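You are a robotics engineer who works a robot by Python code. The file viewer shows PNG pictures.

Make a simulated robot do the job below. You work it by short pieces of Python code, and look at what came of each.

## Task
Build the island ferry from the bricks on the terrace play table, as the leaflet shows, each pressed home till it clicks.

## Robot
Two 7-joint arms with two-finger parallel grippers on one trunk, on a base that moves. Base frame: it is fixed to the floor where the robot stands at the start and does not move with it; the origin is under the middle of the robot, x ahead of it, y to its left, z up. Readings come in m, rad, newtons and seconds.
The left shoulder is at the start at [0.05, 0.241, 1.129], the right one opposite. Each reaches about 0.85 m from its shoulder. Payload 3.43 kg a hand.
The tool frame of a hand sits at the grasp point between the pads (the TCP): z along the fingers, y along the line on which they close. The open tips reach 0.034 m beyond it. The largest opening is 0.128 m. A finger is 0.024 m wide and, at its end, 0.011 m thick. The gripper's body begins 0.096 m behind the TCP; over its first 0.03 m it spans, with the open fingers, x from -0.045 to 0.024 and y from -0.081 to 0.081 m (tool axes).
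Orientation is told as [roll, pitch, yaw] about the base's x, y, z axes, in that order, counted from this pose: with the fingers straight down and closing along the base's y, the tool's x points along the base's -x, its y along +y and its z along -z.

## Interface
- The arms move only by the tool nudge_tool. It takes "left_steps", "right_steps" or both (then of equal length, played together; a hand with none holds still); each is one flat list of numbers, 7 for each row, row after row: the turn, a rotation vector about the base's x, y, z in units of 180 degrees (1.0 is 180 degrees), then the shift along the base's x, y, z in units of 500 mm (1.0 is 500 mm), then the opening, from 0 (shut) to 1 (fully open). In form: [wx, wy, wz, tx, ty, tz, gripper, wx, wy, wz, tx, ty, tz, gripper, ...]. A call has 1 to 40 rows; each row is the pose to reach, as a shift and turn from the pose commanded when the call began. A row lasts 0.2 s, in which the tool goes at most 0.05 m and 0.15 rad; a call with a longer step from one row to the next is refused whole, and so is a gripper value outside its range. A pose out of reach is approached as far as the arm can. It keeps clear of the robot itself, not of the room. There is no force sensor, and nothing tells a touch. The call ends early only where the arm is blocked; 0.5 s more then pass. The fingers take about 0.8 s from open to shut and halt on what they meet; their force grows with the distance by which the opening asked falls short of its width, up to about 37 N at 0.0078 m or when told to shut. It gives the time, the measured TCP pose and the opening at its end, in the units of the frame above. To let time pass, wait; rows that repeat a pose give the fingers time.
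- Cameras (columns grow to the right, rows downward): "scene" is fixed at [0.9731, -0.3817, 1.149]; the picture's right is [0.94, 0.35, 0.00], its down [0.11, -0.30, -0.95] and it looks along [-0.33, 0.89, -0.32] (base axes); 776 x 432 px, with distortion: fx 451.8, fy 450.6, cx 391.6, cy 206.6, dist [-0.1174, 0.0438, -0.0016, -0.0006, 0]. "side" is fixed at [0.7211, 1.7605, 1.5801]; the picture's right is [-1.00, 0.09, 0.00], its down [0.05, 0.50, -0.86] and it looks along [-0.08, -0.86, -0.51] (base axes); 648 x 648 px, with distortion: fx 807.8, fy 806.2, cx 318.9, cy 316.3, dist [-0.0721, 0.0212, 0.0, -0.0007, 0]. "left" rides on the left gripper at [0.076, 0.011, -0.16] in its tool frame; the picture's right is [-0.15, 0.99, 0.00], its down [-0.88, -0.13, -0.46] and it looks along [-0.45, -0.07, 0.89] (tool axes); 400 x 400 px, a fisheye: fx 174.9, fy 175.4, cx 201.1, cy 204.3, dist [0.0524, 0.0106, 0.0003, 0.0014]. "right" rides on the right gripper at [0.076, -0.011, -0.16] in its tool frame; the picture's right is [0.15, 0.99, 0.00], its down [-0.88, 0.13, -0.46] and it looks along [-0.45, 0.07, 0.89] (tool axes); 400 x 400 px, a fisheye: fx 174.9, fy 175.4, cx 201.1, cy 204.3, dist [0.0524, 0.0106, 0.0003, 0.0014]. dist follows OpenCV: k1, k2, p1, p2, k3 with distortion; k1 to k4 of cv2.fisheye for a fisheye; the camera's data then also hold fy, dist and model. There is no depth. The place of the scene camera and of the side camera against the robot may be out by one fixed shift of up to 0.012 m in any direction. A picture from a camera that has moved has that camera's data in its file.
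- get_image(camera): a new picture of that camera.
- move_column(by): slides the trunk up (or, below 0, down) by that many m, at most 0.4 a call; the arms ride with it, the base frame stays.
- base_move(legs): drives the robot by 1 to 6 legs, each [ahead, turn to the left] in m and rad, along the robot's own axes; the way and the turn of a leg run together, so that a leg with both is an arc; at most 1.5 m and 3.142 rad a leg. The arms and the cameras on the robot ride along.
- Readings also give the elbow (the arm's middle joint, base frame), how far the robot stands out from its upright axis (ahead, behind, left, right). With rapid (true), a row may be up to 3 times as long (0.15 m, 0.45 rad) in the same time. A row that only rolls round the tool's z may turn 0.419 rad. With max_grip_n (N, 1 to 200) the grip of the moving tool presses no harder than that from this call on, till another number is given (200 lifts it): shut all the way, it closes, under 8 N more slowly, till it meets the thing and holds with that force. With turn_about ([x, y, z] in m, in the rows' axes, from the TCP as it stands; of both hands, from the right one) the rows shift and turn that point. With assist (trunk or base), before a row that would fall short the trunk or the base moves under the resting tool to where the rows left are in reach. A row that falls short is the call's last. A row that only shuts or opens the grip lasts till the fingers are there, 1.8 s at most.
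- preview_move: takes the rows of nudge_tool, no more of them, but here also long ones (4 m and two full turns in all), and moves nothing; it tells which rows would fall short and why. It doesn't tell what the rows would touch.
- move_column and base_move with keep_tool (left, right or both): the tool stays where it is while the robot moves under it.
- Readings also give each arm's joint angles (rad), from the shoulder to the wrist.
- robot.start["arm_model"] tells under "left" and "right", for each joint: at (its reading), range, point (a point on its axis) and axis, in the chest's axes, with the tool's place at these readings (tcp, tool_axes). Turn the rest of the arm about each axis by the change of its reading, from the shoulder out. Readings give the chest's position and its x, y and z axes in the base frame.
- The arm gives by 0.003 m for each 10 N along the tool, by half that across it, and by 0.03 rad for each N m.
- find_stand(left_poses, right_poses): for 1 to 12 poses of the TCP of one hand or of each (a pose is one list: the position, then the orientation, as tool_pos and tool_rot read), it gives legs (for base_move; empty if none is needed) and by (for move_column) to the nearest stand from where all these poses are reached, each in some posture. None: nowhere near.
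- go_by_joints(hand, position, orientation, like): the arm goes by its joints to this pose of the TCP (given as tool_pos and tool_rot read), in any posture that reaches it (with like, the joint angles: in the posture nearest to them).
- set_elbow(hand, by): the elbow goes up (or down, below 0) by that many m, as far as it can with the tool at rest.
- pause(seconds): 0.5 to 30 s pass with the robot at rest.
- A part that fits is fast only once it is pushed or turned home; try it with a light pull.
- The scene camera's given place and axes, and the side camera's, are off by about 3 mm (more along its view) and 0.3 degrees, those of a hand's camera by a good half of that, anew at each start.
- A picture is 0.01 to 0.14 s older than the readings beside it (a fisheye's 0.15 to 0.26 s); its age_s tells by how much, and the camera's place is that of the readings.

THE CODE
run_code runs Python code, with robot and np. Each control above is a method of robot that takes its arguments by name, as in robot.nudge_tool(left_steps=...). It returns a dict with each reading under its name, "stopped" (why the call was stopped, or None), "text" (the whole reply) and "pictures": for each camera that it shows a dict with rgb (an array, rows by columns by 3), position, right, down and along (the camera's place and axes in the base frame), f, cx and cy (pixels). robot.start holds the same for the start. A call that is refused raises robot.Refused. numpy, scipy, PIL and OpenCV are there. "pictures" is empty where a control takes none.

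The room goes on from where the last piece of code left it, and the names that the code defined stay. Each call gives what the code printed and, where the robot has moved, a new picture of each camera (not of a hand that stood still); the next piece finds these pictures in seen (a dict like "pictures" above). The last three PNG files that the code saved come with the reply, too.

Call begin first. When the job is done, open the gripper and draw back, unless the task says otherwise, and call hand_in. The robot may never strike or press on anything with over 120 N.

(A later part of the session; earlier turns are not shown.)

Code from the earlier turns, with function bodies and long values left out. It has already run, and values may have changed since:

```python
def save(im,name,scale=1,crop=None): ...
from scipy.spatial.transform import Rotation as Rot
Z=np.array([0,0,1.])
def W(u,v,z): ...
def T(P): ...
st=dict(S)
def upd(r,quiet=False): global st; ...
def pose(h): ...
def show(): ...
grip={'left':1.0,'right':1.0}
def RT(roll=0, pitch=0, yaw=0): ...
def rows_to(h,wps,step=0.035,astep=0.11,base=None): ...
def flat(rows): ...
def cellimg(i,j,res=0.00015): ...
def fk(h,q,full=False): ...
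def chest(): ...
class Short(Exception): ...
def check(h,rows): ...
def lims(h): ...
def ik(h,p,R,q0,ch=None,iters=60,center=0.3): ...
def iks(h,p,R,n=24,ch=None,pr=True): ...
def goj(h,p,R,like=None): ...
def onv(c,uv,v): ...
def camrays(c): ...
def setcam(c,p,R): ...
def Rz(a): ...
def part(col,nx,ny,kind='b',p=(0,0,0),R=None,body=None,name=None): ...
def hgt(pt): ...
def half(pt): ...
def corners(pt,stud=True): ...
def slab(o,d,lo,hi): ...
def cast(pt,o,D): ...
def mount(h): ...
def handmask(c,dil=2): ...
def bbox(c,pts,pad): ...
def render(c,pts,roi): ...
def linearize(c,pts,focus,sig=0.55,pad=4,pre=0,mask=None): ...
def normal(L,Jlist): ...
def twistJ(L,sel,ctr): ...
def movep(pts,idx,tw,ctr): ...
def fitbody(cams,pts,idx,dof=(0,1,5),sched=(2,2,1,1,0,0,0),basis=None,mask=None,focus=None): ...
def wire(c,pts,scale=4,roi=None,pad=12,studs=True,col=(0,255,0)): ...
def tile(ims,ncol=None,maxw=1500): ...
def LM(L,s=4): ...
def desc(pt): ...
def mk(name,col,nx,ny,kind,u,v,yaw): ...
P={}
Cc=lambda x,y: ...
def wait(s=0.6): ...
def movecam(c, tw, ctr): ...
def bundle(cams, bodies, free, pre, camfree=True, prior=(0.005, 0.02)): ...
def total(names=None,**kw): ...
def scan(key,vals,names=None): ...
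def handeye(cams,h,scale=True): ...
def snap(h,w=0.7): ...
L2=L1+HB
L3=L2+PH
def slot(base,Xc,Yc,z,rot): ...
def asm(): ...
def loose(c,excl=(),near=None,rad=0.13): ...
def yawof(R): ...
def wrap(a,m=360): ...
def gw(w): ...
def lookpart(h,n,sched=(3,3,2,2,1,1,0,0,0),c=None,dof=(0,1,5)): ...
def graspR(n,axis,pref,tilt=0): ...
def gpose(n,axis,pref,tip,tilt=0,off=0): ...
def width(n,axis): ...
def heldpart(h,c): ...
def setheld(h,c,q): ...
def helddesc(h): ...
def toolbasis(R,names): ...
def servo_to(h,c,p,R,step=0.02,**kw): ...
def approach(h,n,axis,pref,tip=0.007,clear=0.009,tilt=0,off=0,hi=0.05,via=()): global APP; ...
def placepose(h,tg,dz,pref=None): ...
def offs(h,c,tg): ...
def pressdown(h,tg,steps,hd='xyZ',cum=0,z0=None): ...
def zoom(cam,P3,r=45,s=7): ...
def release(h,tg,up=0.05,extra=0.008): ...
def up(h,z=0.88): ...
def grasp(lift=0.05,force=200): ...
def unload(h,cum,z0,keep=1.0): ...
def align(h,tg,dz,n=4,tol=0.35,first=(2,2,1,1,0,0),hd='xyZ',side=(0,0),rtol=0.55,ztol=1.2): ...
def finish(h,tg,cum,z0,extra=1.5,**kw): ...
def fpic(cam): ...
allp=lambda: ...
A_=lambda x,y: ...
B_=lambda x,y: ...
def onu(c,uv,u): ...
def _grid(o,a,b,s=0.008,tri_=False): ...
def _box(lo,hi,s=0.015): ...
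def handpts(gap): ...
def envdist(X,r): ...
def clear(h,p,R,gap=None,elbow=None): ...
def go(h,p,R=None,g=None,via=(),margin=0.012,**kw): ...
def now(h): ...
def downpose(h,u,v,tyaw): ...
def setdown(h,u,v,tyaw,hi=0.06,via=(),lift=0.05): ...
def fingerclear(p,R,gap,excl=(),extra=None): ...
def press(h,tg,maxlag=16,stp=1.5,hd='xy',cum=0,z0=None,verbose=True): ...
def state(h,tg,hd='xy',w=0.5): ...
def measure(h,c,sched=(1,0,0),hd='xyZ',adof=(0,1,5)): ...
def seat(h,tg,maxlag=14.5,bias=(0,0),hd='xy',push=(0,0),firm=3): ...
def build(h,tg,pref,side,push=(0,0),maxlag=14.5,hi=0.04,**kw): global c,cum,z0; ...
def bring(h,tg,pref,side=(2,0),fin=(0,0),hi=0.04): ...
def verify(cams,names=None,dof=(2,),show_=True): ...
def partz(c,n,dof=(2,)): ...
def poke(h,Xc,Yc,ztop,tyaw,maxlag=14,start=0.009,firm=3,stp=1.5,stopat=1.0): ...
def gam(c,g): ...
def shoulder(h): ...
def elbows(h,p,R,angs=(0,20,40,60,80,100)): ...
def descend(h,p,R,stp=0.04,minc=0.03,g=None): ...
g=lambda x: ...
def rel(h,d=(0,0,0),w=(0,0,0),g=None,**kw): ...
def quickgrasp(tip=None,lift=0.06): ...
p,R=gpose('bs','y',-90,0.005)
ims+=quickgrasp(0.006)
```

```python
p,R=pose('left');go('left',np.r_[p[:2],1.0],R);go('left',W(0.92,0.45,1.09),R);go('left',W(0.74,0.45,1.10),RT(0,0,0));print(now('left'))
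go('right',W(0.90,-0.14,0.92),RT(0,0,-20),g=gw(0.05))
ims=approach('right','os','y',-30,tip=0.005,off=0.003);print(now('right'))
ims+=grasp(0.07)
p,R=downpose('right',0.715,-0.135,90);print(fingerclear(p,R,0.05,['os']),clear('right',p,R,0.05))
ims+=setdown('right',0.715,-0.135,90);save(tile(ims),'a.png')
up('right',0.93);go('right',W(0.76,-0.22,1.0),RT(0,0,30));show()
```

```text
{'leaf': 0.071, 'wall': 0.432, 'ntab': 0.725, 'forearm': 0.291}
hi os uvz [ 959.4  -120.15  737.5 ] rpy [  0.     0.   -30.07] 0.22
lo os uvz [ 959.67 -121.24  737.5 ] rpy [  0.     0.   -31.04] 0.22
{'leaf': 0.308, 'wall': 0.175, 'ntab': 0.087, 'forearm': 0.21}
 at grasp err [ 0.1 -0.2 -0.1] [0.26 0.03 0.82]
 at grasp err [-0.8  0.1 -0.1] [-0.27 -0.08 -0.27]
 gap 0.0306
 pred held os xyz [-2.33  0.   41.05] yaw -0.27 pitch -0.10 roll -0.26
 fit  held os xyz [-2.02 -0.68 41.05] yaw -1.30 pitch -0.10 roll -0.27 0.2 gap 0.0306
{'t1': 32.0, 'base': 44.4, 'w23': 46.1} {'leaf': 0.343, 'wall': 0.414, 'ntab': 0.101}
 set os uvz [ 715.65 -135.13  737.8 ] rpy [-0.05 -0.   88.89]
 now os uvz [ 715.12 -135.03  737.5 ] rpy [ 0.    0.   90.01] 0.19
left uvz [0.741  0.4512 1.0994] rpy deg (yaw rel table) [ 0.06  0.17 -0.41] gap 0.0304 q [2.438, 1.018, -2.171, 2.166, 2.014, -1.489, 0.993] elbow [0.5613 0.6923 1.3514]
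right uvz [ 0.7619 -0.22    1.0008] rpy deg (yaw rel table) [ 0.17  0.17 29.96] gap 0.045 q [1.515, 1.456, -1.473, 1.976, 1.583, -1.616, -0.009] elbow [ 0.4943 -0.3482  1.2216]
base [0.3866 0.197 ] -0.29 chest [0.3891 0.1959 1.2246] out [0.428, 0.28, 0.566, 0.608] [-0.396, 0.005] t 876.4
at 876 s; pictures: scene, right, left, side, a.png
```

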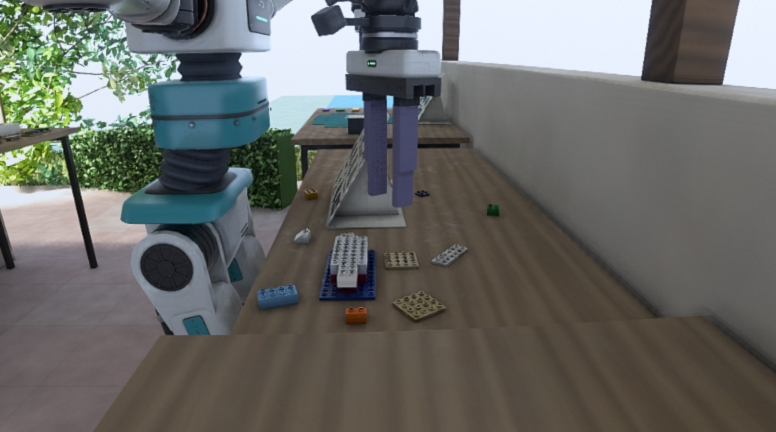

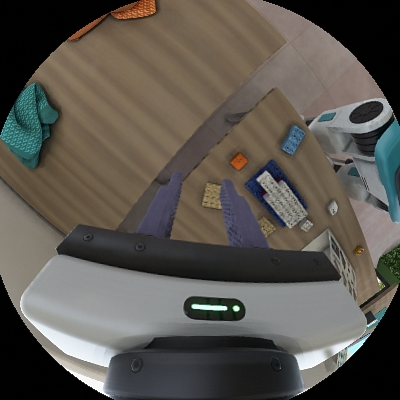

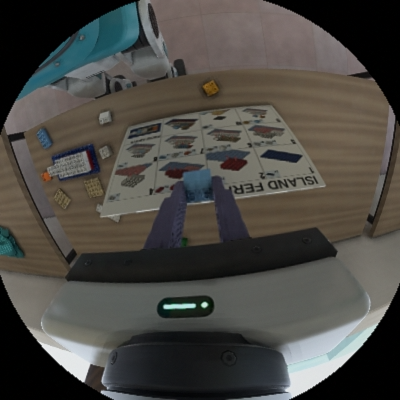

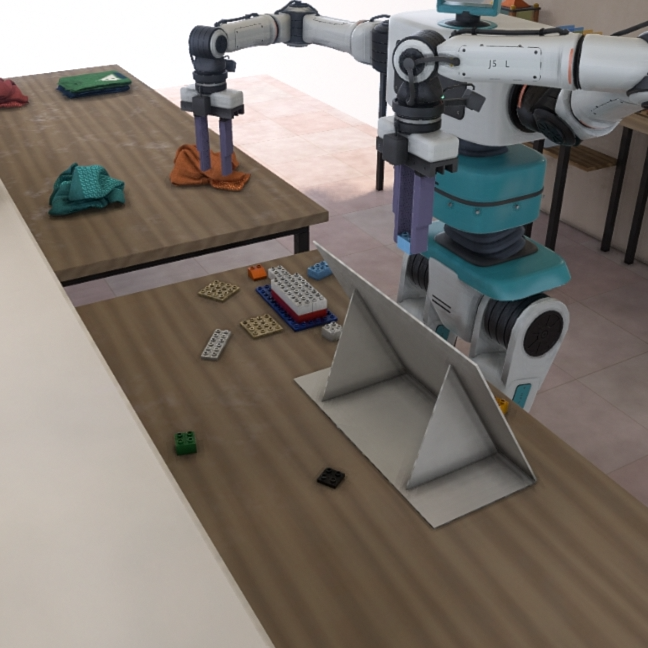

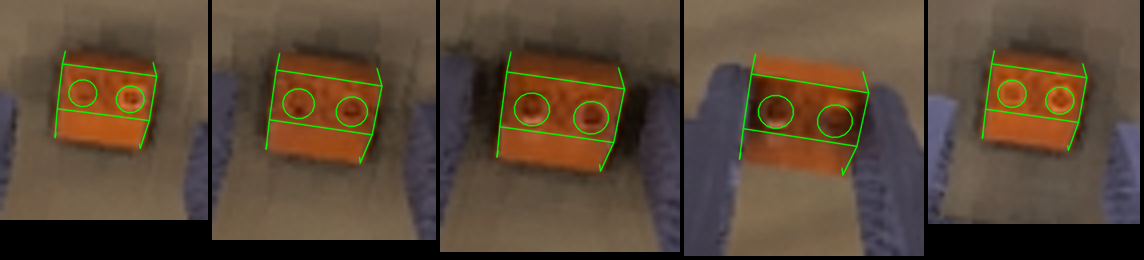

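```python
r=upd(robot.base_move(legs=[[-0.08,0]]))
go('left',W(0.62,0.25,1.05),RT(0,0,0));go('left',W(0.60,0.10,0.90),RT(0,0,0))
p,R=downpose('left',0.59,0.06,0);print(fingerclear(p,R,0.05,['bs']),clear('left',p,R,0.05))
ims=setdown('left',0.59,0.06,0)
go('left',W(0.585,0.25,0.87),RT(0,0,0),g=gw(0.05));go('left',W(0.58,0.45,0.86),RT(0,0,0))
ims+=approach('left','y22','y',0);print(now('left'))
ims+=grasp(0.06)
ims+=setdown('left',0.588,0.29,0)
go('left',W(0.60,0.50,1.09),RT(0,0,0));show();save(tile(ims),'a.png')
```

```text
{'base': 48.4, 'r3': 64.4, 'w2': 64.4} {'leaf': 0.134, 'wall': 0.562, 'ntab': 0.241}
 set bs uvz [590.56  60.35 737.13] rpy [  -0.2    -0.08 -178.3 ]
 now bs uvz [591.61  59.56 737.5 ] rpy [  0.     0.   179.51] 0.16
hi y22 uvz [581.15 505.96 737.5 ] rpy [ 0.    0.   21.53] 0.28
lo y22 uvz [580.87 506.05 737.5 ] rpy [ 0.    0.   22.64] 0.32
{'leaf': 0.045, 'wall': 0.558, 'ntab': 0.674, 'forearm': 0.156}
 at grasp err [-0.5 -0.1 -0.5] [ 0.14 -0.06 -0.6 ]
 gap 0.0305
 pred held y22 xyz [ 0.43  0.   43.51] yaw -0.60 pitch -0.14 roll 0.05
 fit  held y22 xyz [-0.24 -0.08 43.51] yaw 0.72 pitch -0.14 roll 0.05 0.43 gap 0.0305
 set y22 uvz [588.5  289.91 737.38] rpy [0.1  0.01 0.63]
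 now y22 uvz [588.18 289.29 737.5 ] rpy [ 0.    0.   -0.01] 0.19
left uvz [0.5989 0.4998 1.0924] rpy deg (yaw rel table) [ 0.06  0.11 -0.12] gap 0.0441 q [1.639, 1.372, -1.213, 2.36, 1.894, -1.857, 1.038] elbow [0.4388 0.7371 1.2375]
right uvz [ 0.6812 -0.22    1.0015] rpy deg (yaw rel table) [-0.06  0.34 29.67] gap 0.045 q [1.511, 1.457, -1.473, 1.977, 1.58, -1.614, -0.002] elbow [ 0.4115 -0.3518  1.2231]
base [0.3077 0.1988] -0.12 chest [0.3088 0.1963 1.2259] out [0.428, 0.28, 0.605, 0.608] [-0.396, 0.005] t 915.6
at 916 s; pictures: scene, right, left, side, a.png
```

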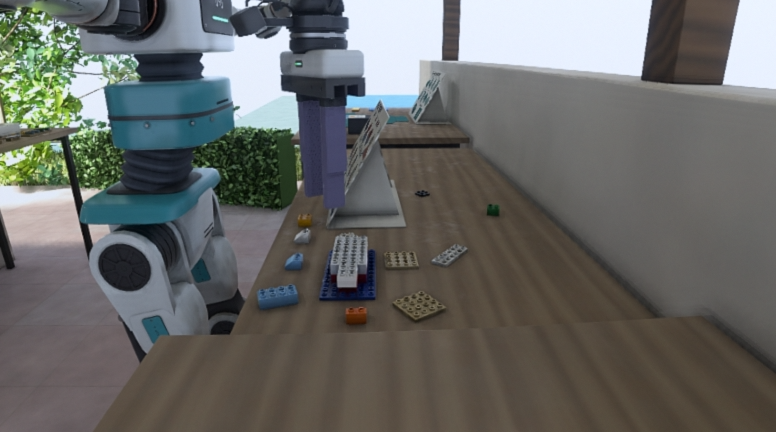

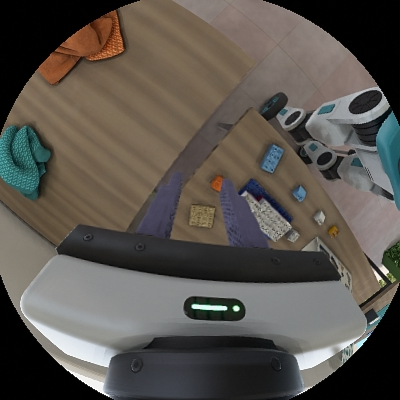

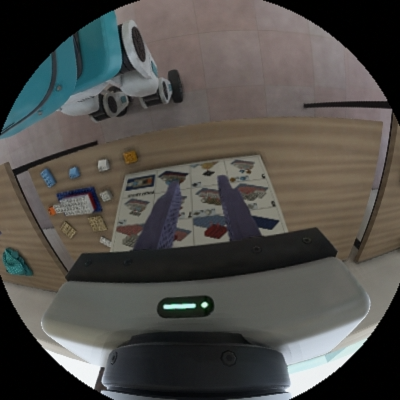

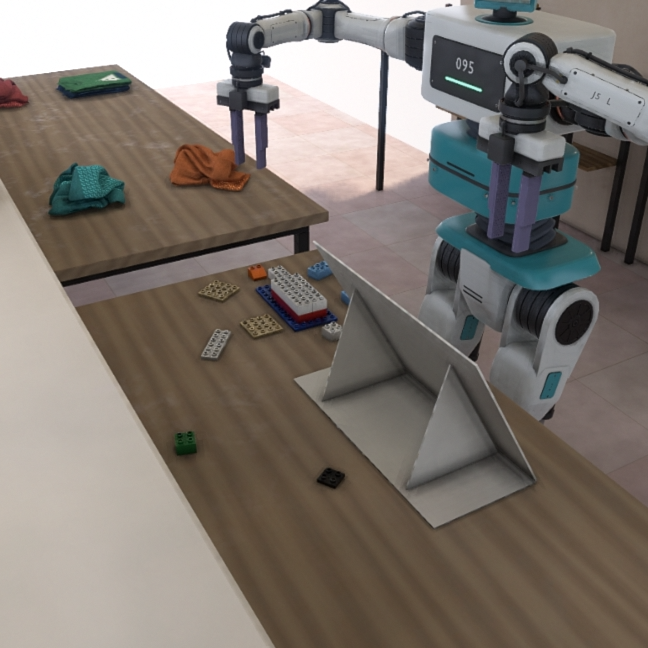

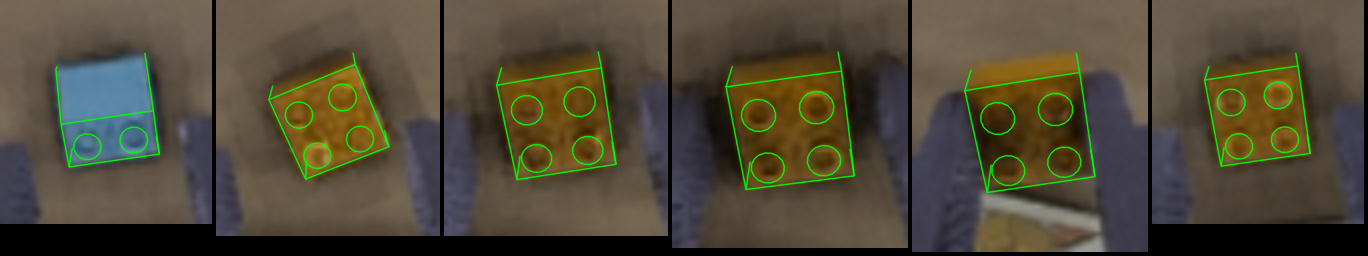

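```python
go('right',W(0.80,-0.10,0.88),RT(0,0,30),g=gw(0.082))
print(fingerclear(*gpose('t1','y',30,0.001),0.082,['t1']))
ims=approach('right','t1','y',30,tip=0.0013);print(now('right'))
ims+=grasp(0.09);tg=(3,3,L2,0)
p,R=placepose('right',tg,0,90);print(fingerclear(p,R,0.074,['t1']),clear('right',p,R,0.074))
c,i3=bring('right',tg,90,side=(0,0))
c,cum,z0,ok=seat('right',tg,maxlag=9)
save(tile(ims+i3+[zoom('scene',W(0.70,0.05,0.80),35,8)]),'a.png')
```

```text
{'base': 32.1, 'w3': 56.3, 'r4': 56.6}
hi t1 uvz [ 817.73 -110.1   737.5 ] rpy [ 0.    0.   30.64] 0.39
lo t1 uvz [ 818.83 -110.88  737.5 ] rpy [ 0.    0.   30.66] 0.45
{'leaf': 0.276, 'wall': 0.313, 'ntab': 0.083, 'forearm': 0.219}
 at grasp err [-1.  -0.3 -0. ] [-0.08 -0.09  0.31]
 gap 0.0627
 pred held t1 xyz [ 0.98 -0.   37.32] yaw 0.31 pitch 0.01 roll -0.12
 fit  held t1 xyz [ 1.48 -0.37 37.32] yaw 0.34 pitch 0.01 roll -0.12 0.53 gap 0.0627
{'w1': 4.6, 'w4': 5.3, 'r2': 16.7} {'leaf': 0.145, 'wall': 0.423, 'ntab': 0.27}
 off XYZ [ 0.06 -1.59 40.22] rot [-0.03 -0.12  0.17] | uvz [701.47  16.58 737.5 ] rpy [  0.   0. -92.] | t1 xyz [ 1.29 -0.4  37.32] yaw 0.20 pitch 0.01 roll -0.12 0.58
 off XYZ [ 0.58  0.25 30.57] rot [-0.01 -0.04  0.18] | uvz [702.91  16.57 737.5 ] rpy [  0.     0.   -91.92] | t1 xyz [ 1.43 -0.38 37.32] yaw 0.27 pitch 0.01 roll -0.12 0.63
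 off XYZ [ 0.63  0.39 30.62] rot [-0.01 -0.04  0.24] | uvz [702.82  16.57 737.5 ] rpy [  0.     0.   -91.91] | t1 xyz [ 1.41 -0.39 37.32] yaw 0.34 pitch 0.01 roll -0.12 0.58
 off XYZ [-0.34 -0.34  8.55] rot [-0.08 -0.08  0.21] | uvz [702.07  17.24 737.5 ] rpy [  0.     0.   -92.01] | t1 xyz [ 1.39 -0.4  37.32] yaw 0.26 pitch 0.01 roll -0.12 0.67
 off XYZ [-0.17 -0.31  8.6 ] rot [-0.08 -0.09  0.17] | uvz [702.03  17.26 737.5 ] rpy [  0.     0.   -92.06] | t1 xyz [ 1.43 -0.39 37.32] yaw 0.24 pitch 0.01 roll -0.12 0.64
 off XYZ [-0.02 -0.16  6.98] rot [-0.04 -0.04  0.16] | uvz [701.88  17.22 737.5 ] rpy [  0.     0.   -91.91] | t1 xyz [ 1.54 -0.39 37.32] yaw 0.24 pitch 0.01 roll -0.12 0.62
 cmd 1.5 lag -1.5 zv 3.90 off [ 0.03 -0.16  4.19] rot [ 0.   -0.01  0.14] [ 1.58 -0.4  37.32] 0.0627
 cmd 3.0 lag -0.5 zv 3.33 off [-0.18  0.23  3.81] rot [ 0.04  0.02 -0.17] [ 1.56 -0.41 37.32] 0.0627
 cmd 4.5 lag 0.8 zv 3.00 off [-0.2   0.24  3.61] rot [ 0.05 -0.05 -0.2 ] [ 1.57 -0.39 37.32] 0.0627
 cmd 6.0 lag 2.2 zv 3.01 off [-0.18  0.17  3.51] rot [ 0.13  0.04 -0.14] [ 1.58 -0.4  37.32] 0.0627
 cmd 7.5 lag 3.7 zv 2.93 off [-0.18  0.16  3.46] rot [ 0.13  0.04 -0.15] [ 1.58 -0.38 37.32] 0.0627
 cmd 9.0 lag 5.1 zv 2.76 off [-0.18  0.19  3.36] rot [ 0.14 -0.04 -0.15] [ 1.59 -0.4  37.32] 0.0627
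 cmd 10.5 lag 6.7 zv 2.65 off [-0.17  0.2   3.41] rot [ 0.14 -0.05 -0.14] [ 1.61 -0.4  37.32] 0.0627
 cmd 12.0 lag 8.2 zv 2.42 off [-0.14  0.2   2.64] rot [ 0.14 -0.16 -0.15] [ 1.6  -0.41 37.32] 0.0627
 cmd 13.5 lag 9.6 zv 2.32 off [-0.15  0.22  2.57] rot [ 0.2  -0.17 -0.16] [ 1.6  -0.4  37.32] 0.0627
NOT home z 2.57 lag 9.6
at 944 s; pictures: scene, right, side, a.png
```

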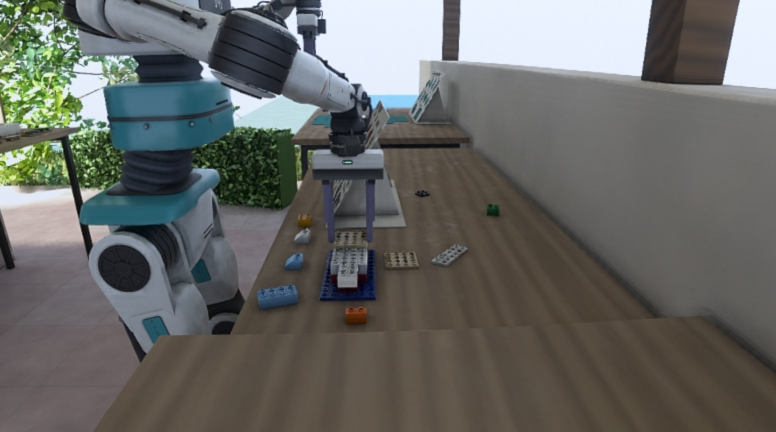

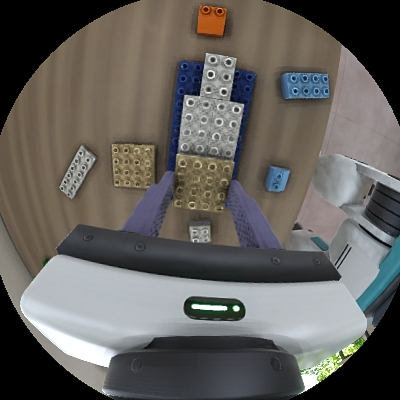

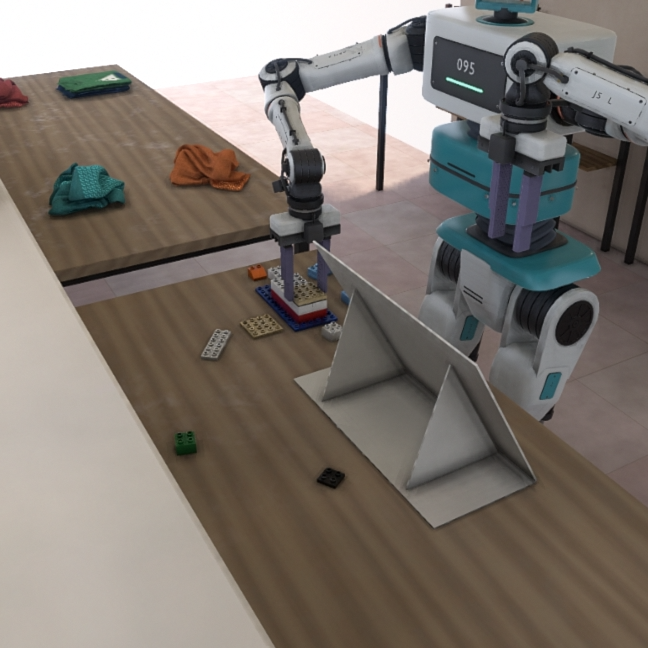

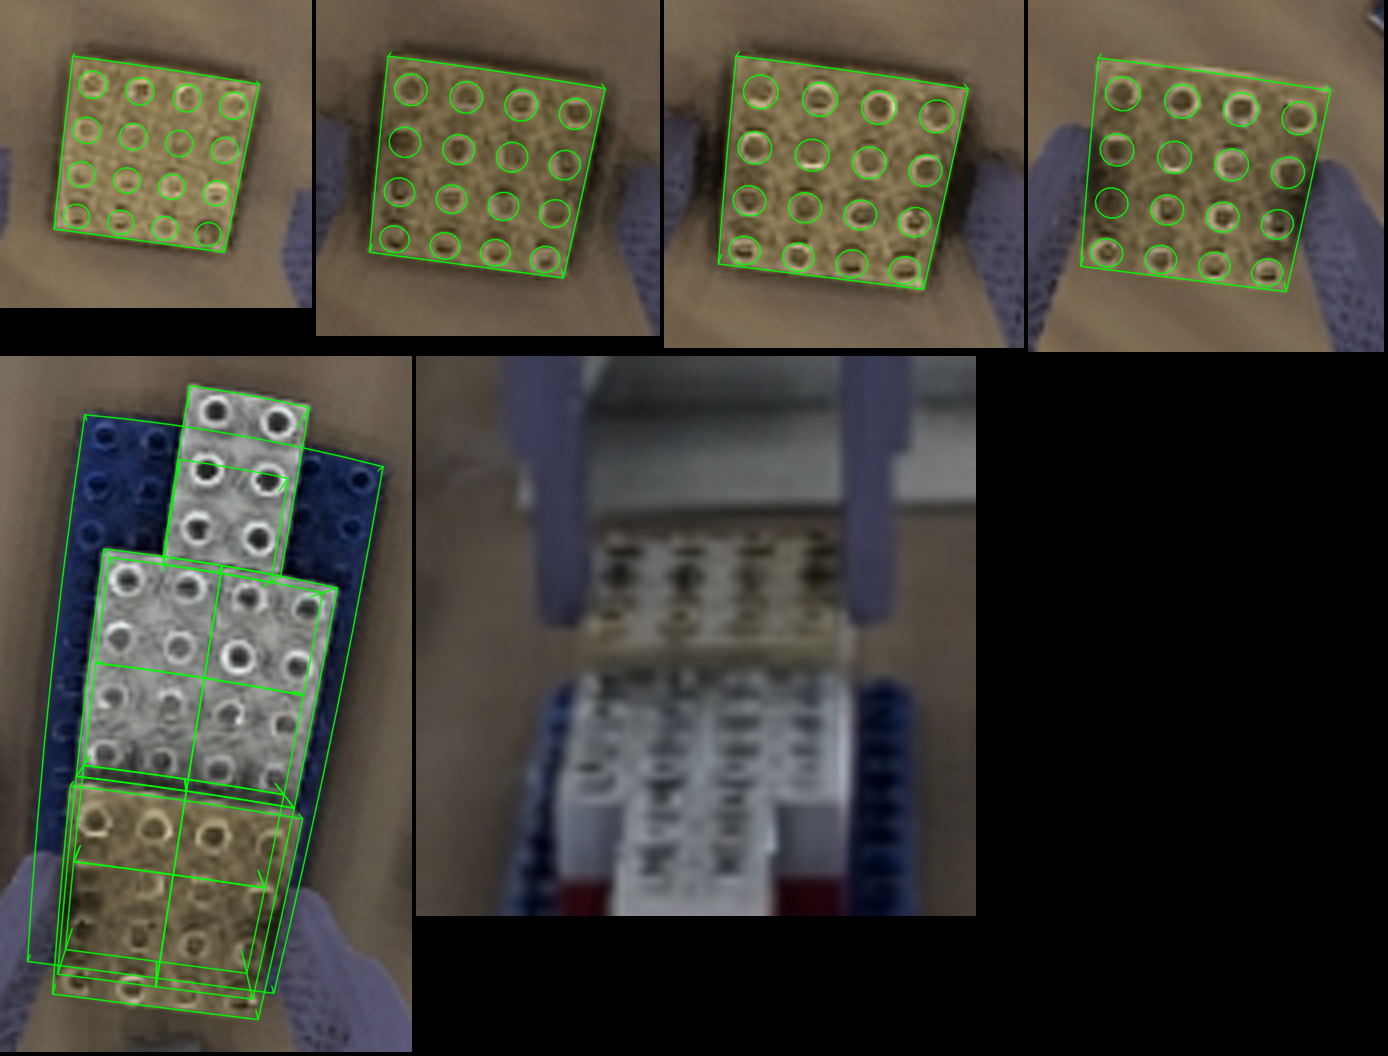

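```python
unload('right',cum,z0,keep=-0.5);c,A,o=release('right',tg,up=0.02);rel('right',g=0.0)
c,cum,z0=poke('right',3,3,L3+0.0044,90,maxlag=23,firm=2)
unload('right',cum,z0,0);rel('right',Z*0.04,step=0.01)
save(tile([zoom('scene',W(0.70,0.05,0.80),35,10),zoom('side',W(0.70,0.05,0.79),35,10)]),'a.png')
```

```text
released t1 base uvz [701.86  16.02 737.5 ] rpy [  0.     0.   -91.59] 0.66
 cmd 1.5 lag 1.0 zv 6.61 tip [-0.17  0.08  7.44] tilt [-0.09 -0.03  0.11] 0.0
 cmd 3.0 lag 1.5 zv 5.61 tip [-0.12  0.24  7.02] tilt [-0.11 -0.06  0.1 ] 0.0
 cmd 4.5 lag 1.6 zv 3.58 tip [0.73 0.11 4.71] tilt [-0.15 -0.01  0.08] 0.0
 cmd 6.0 lag 1.2 zv 2.54 tip [0.78 0.12 3.69] tilt [-0.1  -0.02  0.06] 0.0
 cmd 7.5 lag 2.5 zv 2.15 tip [0.43 0.15 3.16] tilt [-0.13 -0.03  0.13] 0.0
 cmd 9.0 lag 4.0 zv 2.08 tip [0.43 0.13 3.13] tilt [-0.11 -0.01  0.15] 0.0
 cmd 10.5 lag 5.4 zv 2.06 tip [0.42 0.15 3.09] tilt [-0.1  -0.    0.15] 0.0
 cmd 12.0 lag 6.9 zv 2.04 tip [0.41 0.15 3.09] tilt [-0.1  -0.    0.15] 0.0
 cmd 13.5 lag 8.4 zv 2.12 tip [0.48 0.13 3.1 ] tilt [-0.01  0.03  0.11] 0.0
 cmd 15.0 lag 9.9 zv 2.12 tip [0.47 0.14 3.1 ] tilt [-0.01  0.03  0.11] 0.0
 cmd 16.5 lag 11.3 zv 1.96 tip [0.37 0.14 3.07] tilt [-0.13 -0.02  0.11] 0.0
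 cmd 18.0 lag 12.8 zv 2.08 tip [ 0.4  -0.02  3.04] tilt [-0.01 -0.16  0.08] 0.0
 cmd 19.5 lag 14.3 zv 2.15 tip [ 0.38 -0.05  3.18] tilt [ 0.   -0.2   0.09] 0.0
 cmd 21.0 lag 15.7 zv 2.04 tip [ 0.37 -0.05  3.12] tilt [-0.   -0.21  0.08] 0.0
 cmd 22.5 lag 17.2 zv 2.03 tip [ 0.35 -0.05  3.1 ] tilt [-0.02 -0.24  0.08] 0.0
 cmd 24.0 lag 19.4 zv 1.89 tip [ 0.29 -0.09  3.38] tilt [-0.04 -0.29  0.07] 0.0
 cmd 25.5 lag 20.7 zv 1.80 tip [0.24 0.03 3.17] tilt [-0.1  -0.21  0.08] 0.0
 cmd 27.0 lag 19.4 zv -0.67 tip [0.34 0.03 0.35] tilt [-0.05 -0.22  0.07] 0.0
 cmd 28.5 lag 20.9 zv -0.60 tip [0.34 0.02 0.35] tilt [-0.04 -0.22  0.07] 0.0
 cmd 30.0 lag 22.4 zv -0.73 tip [0.29 0.03 0.31] tilt [-0.1  -0.25  0.07] 0.0
at 974 s; pictures: scene, right, side, a.png
```

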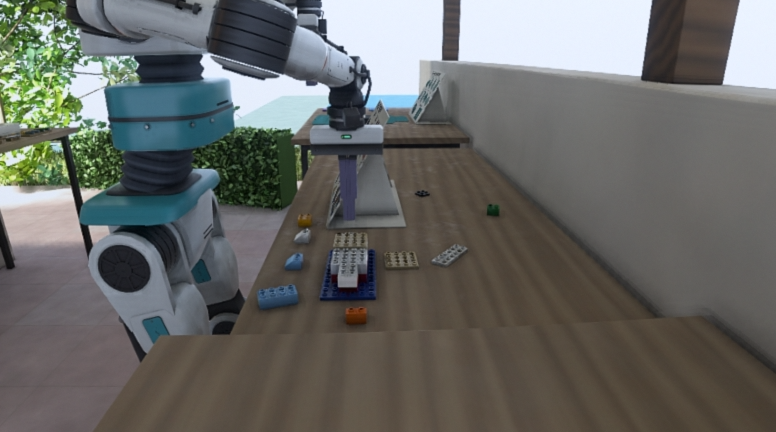

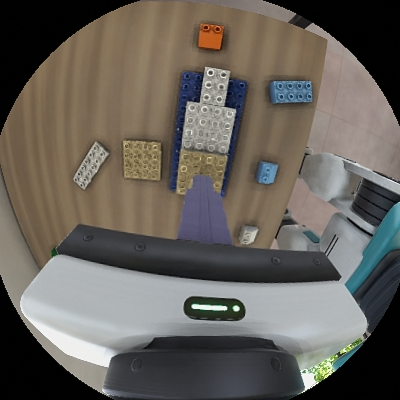

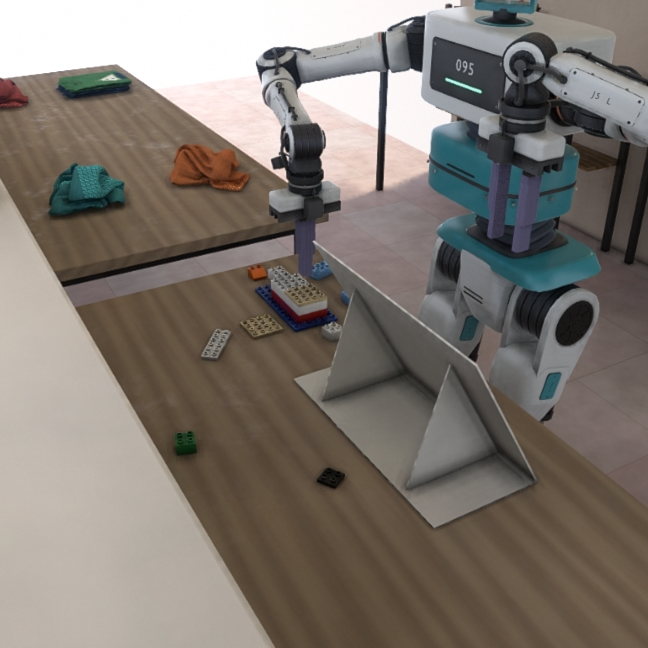

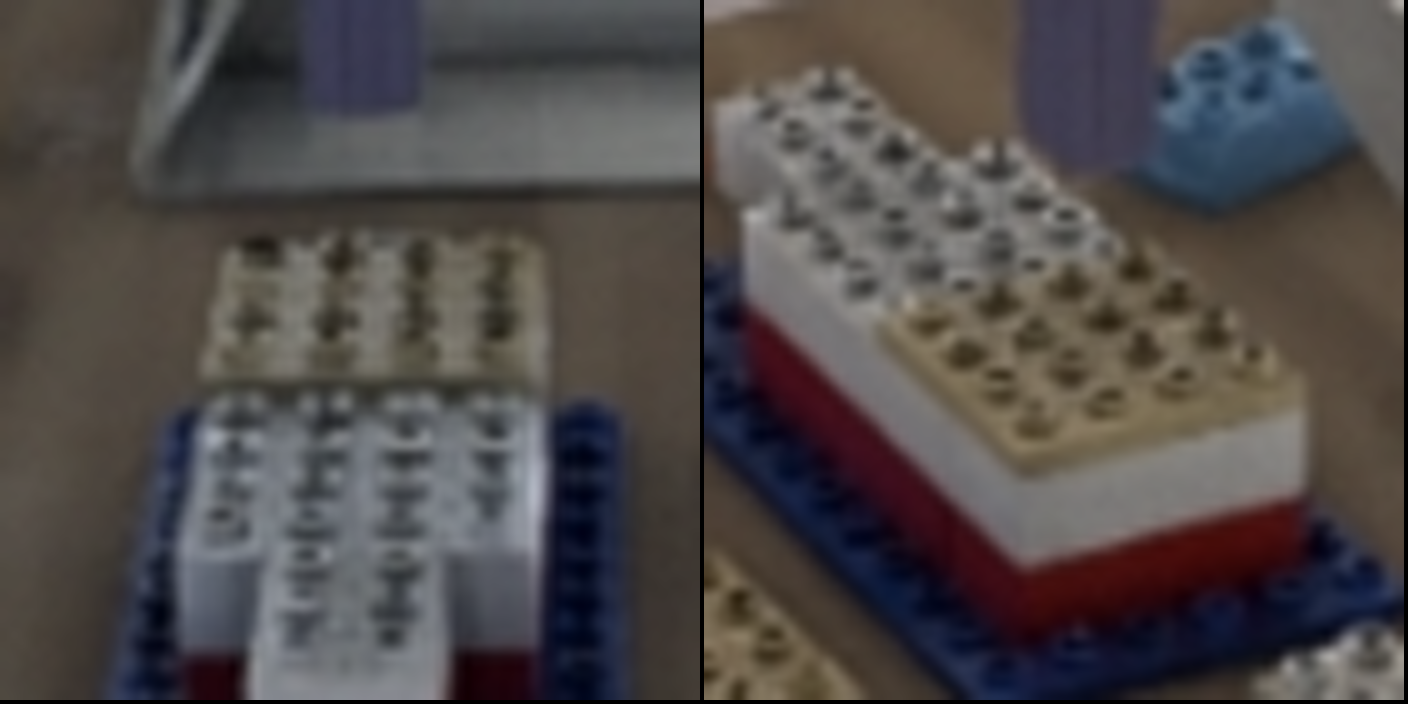

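```python
up('right',0.88);go('right',W(0.79,0.06,0.88),RT(0,0,0),g=gw(0.082))
print(fingerclear(*gpose('t2','x',0,0.001),0.082,['t2']))
ims=approach('right','t2','x',0,tip=0.0013);print(now('right'))
ims+=grasp(0.095);tg=(7,3,L2,0)
p,R=placepose('right',tg,0,90);print(fingerclear(p,R,0.074,['t2']),clear('right',p,R,0.074))
c,i3=bring('right',tg,90,side=(1.5,0),fin=(0.3,0))
c,cum,z0,ok=seat('right',tg,maxlag=9)
save(tile(ims+i3+[zoom('scene',W(0.70,0.0,0.80),35,8)]),'a.png')
```

```text
{'base': 36.9, 'r2': 54.4, 'w1': 54.4}
hi t2 uvz [803.13  63.89 737.5 ] rpy [ 0.    0.   89.83] 0.37
lo t2 uvz [804.    64.66 737.5 ] rpy [ 0.    0.   89.87] 0.48
{'leaf': 0.11, 'wall': 0.351, 'ntab': 0.248, 'forearm': 0.147}
 at grasp err [ 0.4 -0.1 -0.7] [0.22 0.25 0.06]
 gap 0.0628
 pred held t2 xyz [-0.28  0.   37.97] yaw 90.06 pitch 0.14 roll 0.31
 fit  held t2 xyz [-0.16 -0.14 37.97] yaw 89.84 pitch 0.14 roll 0.31 0.6 gap 0.0628
{'w3': 4.8, 'w2': 5.1, 'r4': 17.3} {'leaf': 0.211, 'wall': 0.426, 'ntab': 0.223}
  go err mm [-2.7  1.8 -2.4] deg 0.34  1.0]]
 off XYZ [ 0.09 -2.56 37.22] rot [ 0.15  0.27 -0.14] | uvz [702.63  18.39 737.5 ] rpy [  0.     0.   -91.63] | t2 xyz [-0.19 -0.23 37.97] yaw 90.06 pitch 0.14 roll 0.31 0.48
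 off XYZ [ 1.44  0.19 29.53] rot [ 0.15  0.28 -0.12] | uvz [702.67  17.41 737.5 ] rpy [  0.     0.   -91.62] | t2 xyz [-0.18 -0.2  37.97] yaw 90.04 pitch 0.14 roll 0.31 0.54
 off XYZ [ 1.51  0.3  29.58] rot [ 0.16  0.28 -0.2 ] | uvz [702.61  17.45 737.5 ] rpy [  0.     0.   -91.57] | t2 xyz [-0.16 -0.2  37.97] yaw 90.02 pitch 0.14 roll 0.31 0.57
 off XYZ [ 0.78 -0.23  8.77] rot [ 0.16  0.26 -0.29] | uvz [702.85  18.31 737.5 ] rpy [  0.     0.   -91.56] | t2 xyz [-0.19 -0.25 37.97] yaw 89.95 pitch 0.14 roll 0.31 0.58
 off XYZ [ 0.84 -0.16  8.86] rot [ 0.16  0.26 -0.22] | uvz [702.88  18.27 737.5 ] rpy [  0.     0.   -91.64] | t2 xyz [-0.19 -0.25 37.97] yaw 89.96 pitch 0.14 roll 0.31 0.58
 off XYZ [-0.09  0.65  6.88] rot [ 0.12  0.27 -0.24] | uvz [703.22  17.15 737.5 ] rpy [  0.     0.   -91.66] | t2 xyz [-0.25 -0.28 37.97] yaw 89.94 pitch 0.14 roll 0.31 0.53
 off XYZ [1.12 0.68 7.56] rot [ 0.12  0.25 -0.28] | uvz [702.93  17.83 737.5 ] rpy [  0.     0.   -91.57] | t2 xyz [-0.16 -0.28 37.97] yaw 89.97 pitch 0.14 roll 0.31 0.57
 off XYZ [-0.04 -0.44  6.74] rot [ 0.17  0.22 -0.14] | uvz [703.26  17.04 737.5 ] rpy [  0.    0.  -91.7] | t2 xyz [-0.27 -0.25 37.97] yaw 89.98 pitch 0.14 roll 0.31 0.52
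 cmd 1.5 lag -0.2 zv 3.52 off [ 0.02 -0.3   5.12] rot [ 0.11  0.26 -0.23] [-0.22 -0.25 37.97] 0.0628
 cmd 3.0 lag 1.9 zv 2.50 off [ 0.03 -0.3   4.42] rot [ 0.12  0.27 -0.23] [-0.18 -0.28 37.97] 0.0628
 cmd 4.5 lag 2.4 zv 1.95 off [-0.62 -0.01  4.54] rot [ 0.16  0.29 -0.12] [-0.24 -0.25 37.97] 0.0628
   slid [0.62 0.01] lag -0.1 zv 1.99 off [-0.55 -0.1   2.51] rot [ 0.18  0.25 -0.09]
 cmd 6.0 lag 1.2 zv 1.79 off [-0.51 -0.06  2.38] rot [ 0.14  0.21 -0.09] [-0.12 -0.25 37.97] 0.0628
 cmd 7.5 lag 2.6 zv 1.74 off [-0.56 -0.07  2.24] rot [ 0.14  0.14 -0.07] [-0.14 -0.26 37.97] 0.0628
 cmd 9.0 lag 4.0 zv 1.61 off [-0.52 -0.05  2.63] rot [ 0.14  0.2  -0.08] [-0.15 -0.26 37.97] 0.0628
 cmd 10.5 lag 5.4 zv 1.49 off [-0.51 -0.05  2.51] rot [ 0.14  0.17 -0.1 ] [-0.14 -0.25 37.97] 0.0628
 cmd 12.0 lag 9.4 zv 1.41 off [-0.55  0.01  3.68] rot [ 0.18  0.21 -0.09] [-0.19 -0.25 37.97] 0.0628
NOT home z 3.68 lag 9.4
at 1008 s; pictures: scene, right, side, a.png
```

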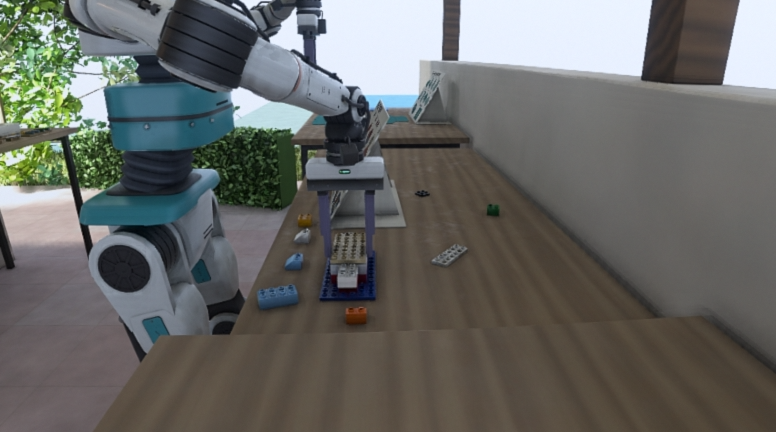

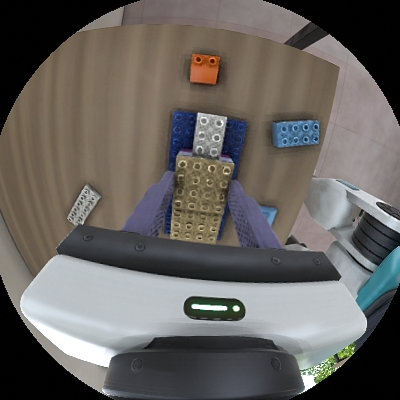

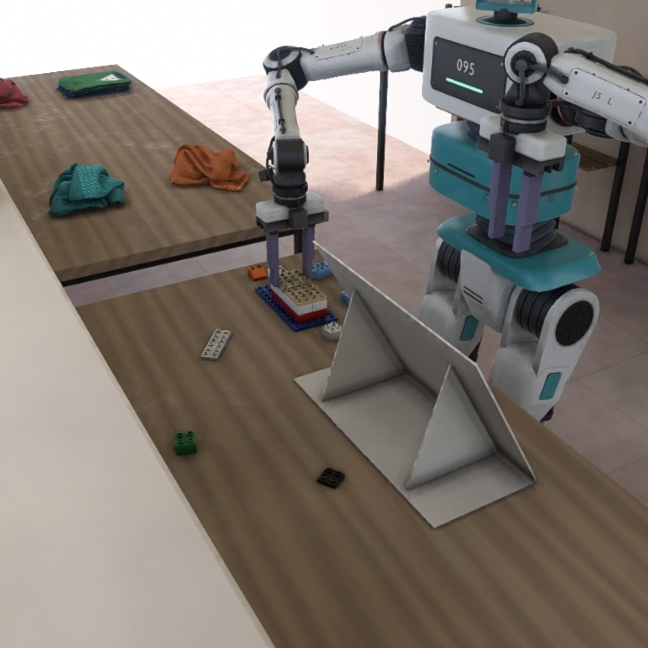

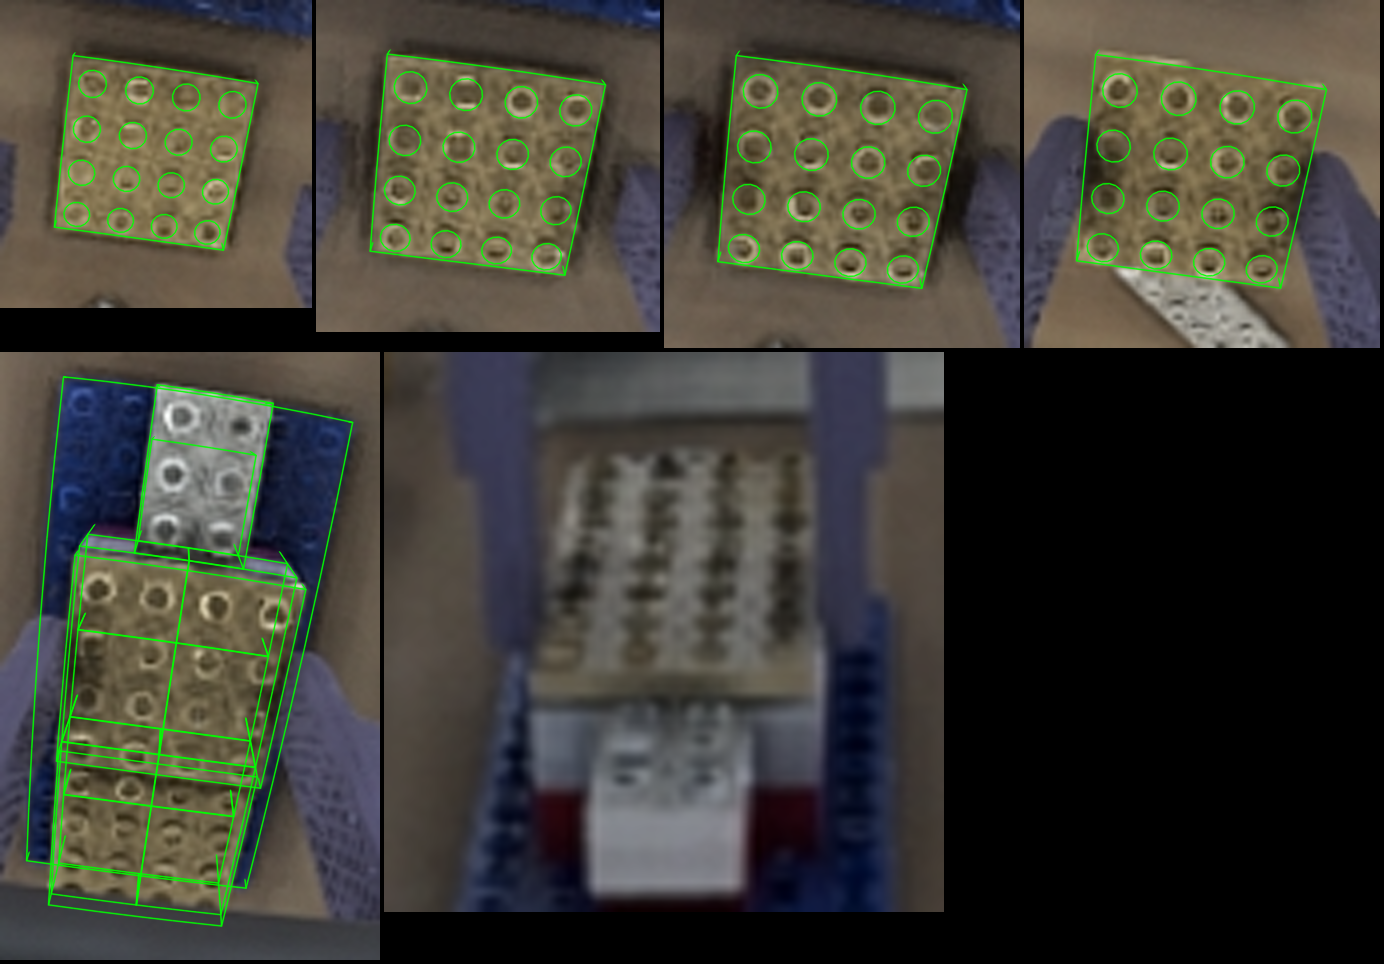

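```python
rel('right',Z*0.007,step=0.004);c,A,o=release('right',tg,up=0.02);rel('right',g=0.0)
c,cum,z0=poke('right',7,3,L3+0.0044,90,maxlag=24,firm=2)
unload('right',cum,z0,0);rel('right',Z*0.04,step=0.01)
ims=[zoom('scene',W(0.70,0.0,0.80),35,8),zoom('side',W(0.70,0.02,0.79),35,8)]
up('right',0.88);go('right',W(0.61,0.12,0.88),RT(0,0,0),g=gw(0.05))
print(graspR('ws','y',0),fingerclear(*gpose('ws','y',0,0.007),0.05,['ws']),clear('right',*gpose('ws','y',0,0.007),0.05))
ims+=approach('right','ws','y',0,tip=0.0068,off=-0.002);print(now('right'));save(tile(ims),'a.png')
```

```text
released t2 base uvz [703.87  15.82 737.5 ] rpy [  0.     0.   -91.78] 0.57
 cmd 1.5 lag 0.8 zv 4.92 tip [ 0.91 -0.06  7.36] tilt [ 0.25  0.18 -0.1 ] 0.0
 cmd 3.0 lag 1.0 zv 3.52 tip [0.81 0.05 5.38] tilt [ 0.2   0.19 -0.11] 0.0
 cmd 4.5 lag 1.2 zv 2.36 tip [ 0.82 -0.05  4.35] tilt [ 0.22  0.21 -0.1 ] 0.0
 cmd 6.0 lag 1.5 zv 1.21 tip [ 0.84 -0.1   2.67] tilt [ 0.24  0.11 -0.11] 0.0
 cmd 7.5 lag 3.0 zv 1.14 tip [ 0.84 -0.12  2.71] tilt [ 0.24  0.08 -0.11] 0.0
 cmd 9.0 lag 4.5 zv 1.25 tip [ 0.81 -0.12  2.69] tilt [ 0.2   0.05 -0.11] 0.0
 cmd 10.5 lag 5.9 zv 1.46 tip [ 0.88 -0.2   3.17] tilt [ 0.3  -0.02 -0.07] 0.0
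 cmd 12.0 lag 7.4 zv 1.21 tip [ 0.87 -0.18  3.16] tilt [ 0.29 -0.02 -0.07] 0.0
 cmd 13.5 lag 8.9 zv 1.14 tip [ 0.86 -0.18  3.15] tilt [ 0.29 -0.06 -0.07] 0.0
 cmd 15.0 lag 10.4 zv 1.18 tip [ 0.85 -0.19  3.14] tilt [ 0.28 -0.06 -0.07] 0.0
 cmd 16.5 lag 11.8 zv 0.83 tip [ 0.78 -0.1   3.04] tilt [ 0.18 -0.03 -0.05] 0.0
 cmd 18.0 lag 13.2 zv 1.01 tip [ 0.8  -0.06  2.87] tilt [ 0.19  0.05 -0.08] 0.0
 cmd 19.5 lag 14.6 zv 0.93 tip [ 0.79 -0.07  2.8 ] tilt [ 0.2  -0.03 -0.08] 0.0
 cmd 21.0 lag 16.0 zv 0.73 tip [ 0.78 -0.09  3.09] tilt [ 0.17 -0.04  0.  ] 0.0
 cmd 22.5 lag 18.3 zv 0.50 tip [ 0.67 -0.11  3.4 ] tilt [ 0.05 -0.08  0.06] 0.0
 cmd 24.0 lag 19.7 zv 0.54 tip [ 0.64 -0.01  3.26] tilt [0.   0.02 0.07] 0.0
 cmd 25.5 lag 18.5 zv -0.83 tip [ 0.62 -0.01  0.27] tilt [0.02 0.01 0.03] 0.0
 cmd 27.0 lag 19.9 zv -0.86 tip [ 0.6  -0.13  0.2 ] tilt [ 0.06 -0.12  0.03] 0.0
 cmd 28.5 lag 21.4 zv -0.88 tip [ 0.62 -0.09  0.2 ] tilt [ 0.06 -0.12  0.04] 0.0
-2.467253194562062 {'y22': 45.7, 'base': 66.2, 'bs': 72.7} {'leaf': 0.047, 'wall': 0.562, 'ntab': 0.364}
hi ws uvz [591.96 187.34 737.5 ] rpy [  0.     0.   176.94] 0.26
lo ws uvz [592.58 187.81 737.5 ] rpy [  0.     0.   177.25] 0.38
{'leaf': 0.054, 'wall': 0.56, 'ntab': 0.366, 'forearm': 0.156}
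at 1043 s; pictures: scene, right, side, a.png
```

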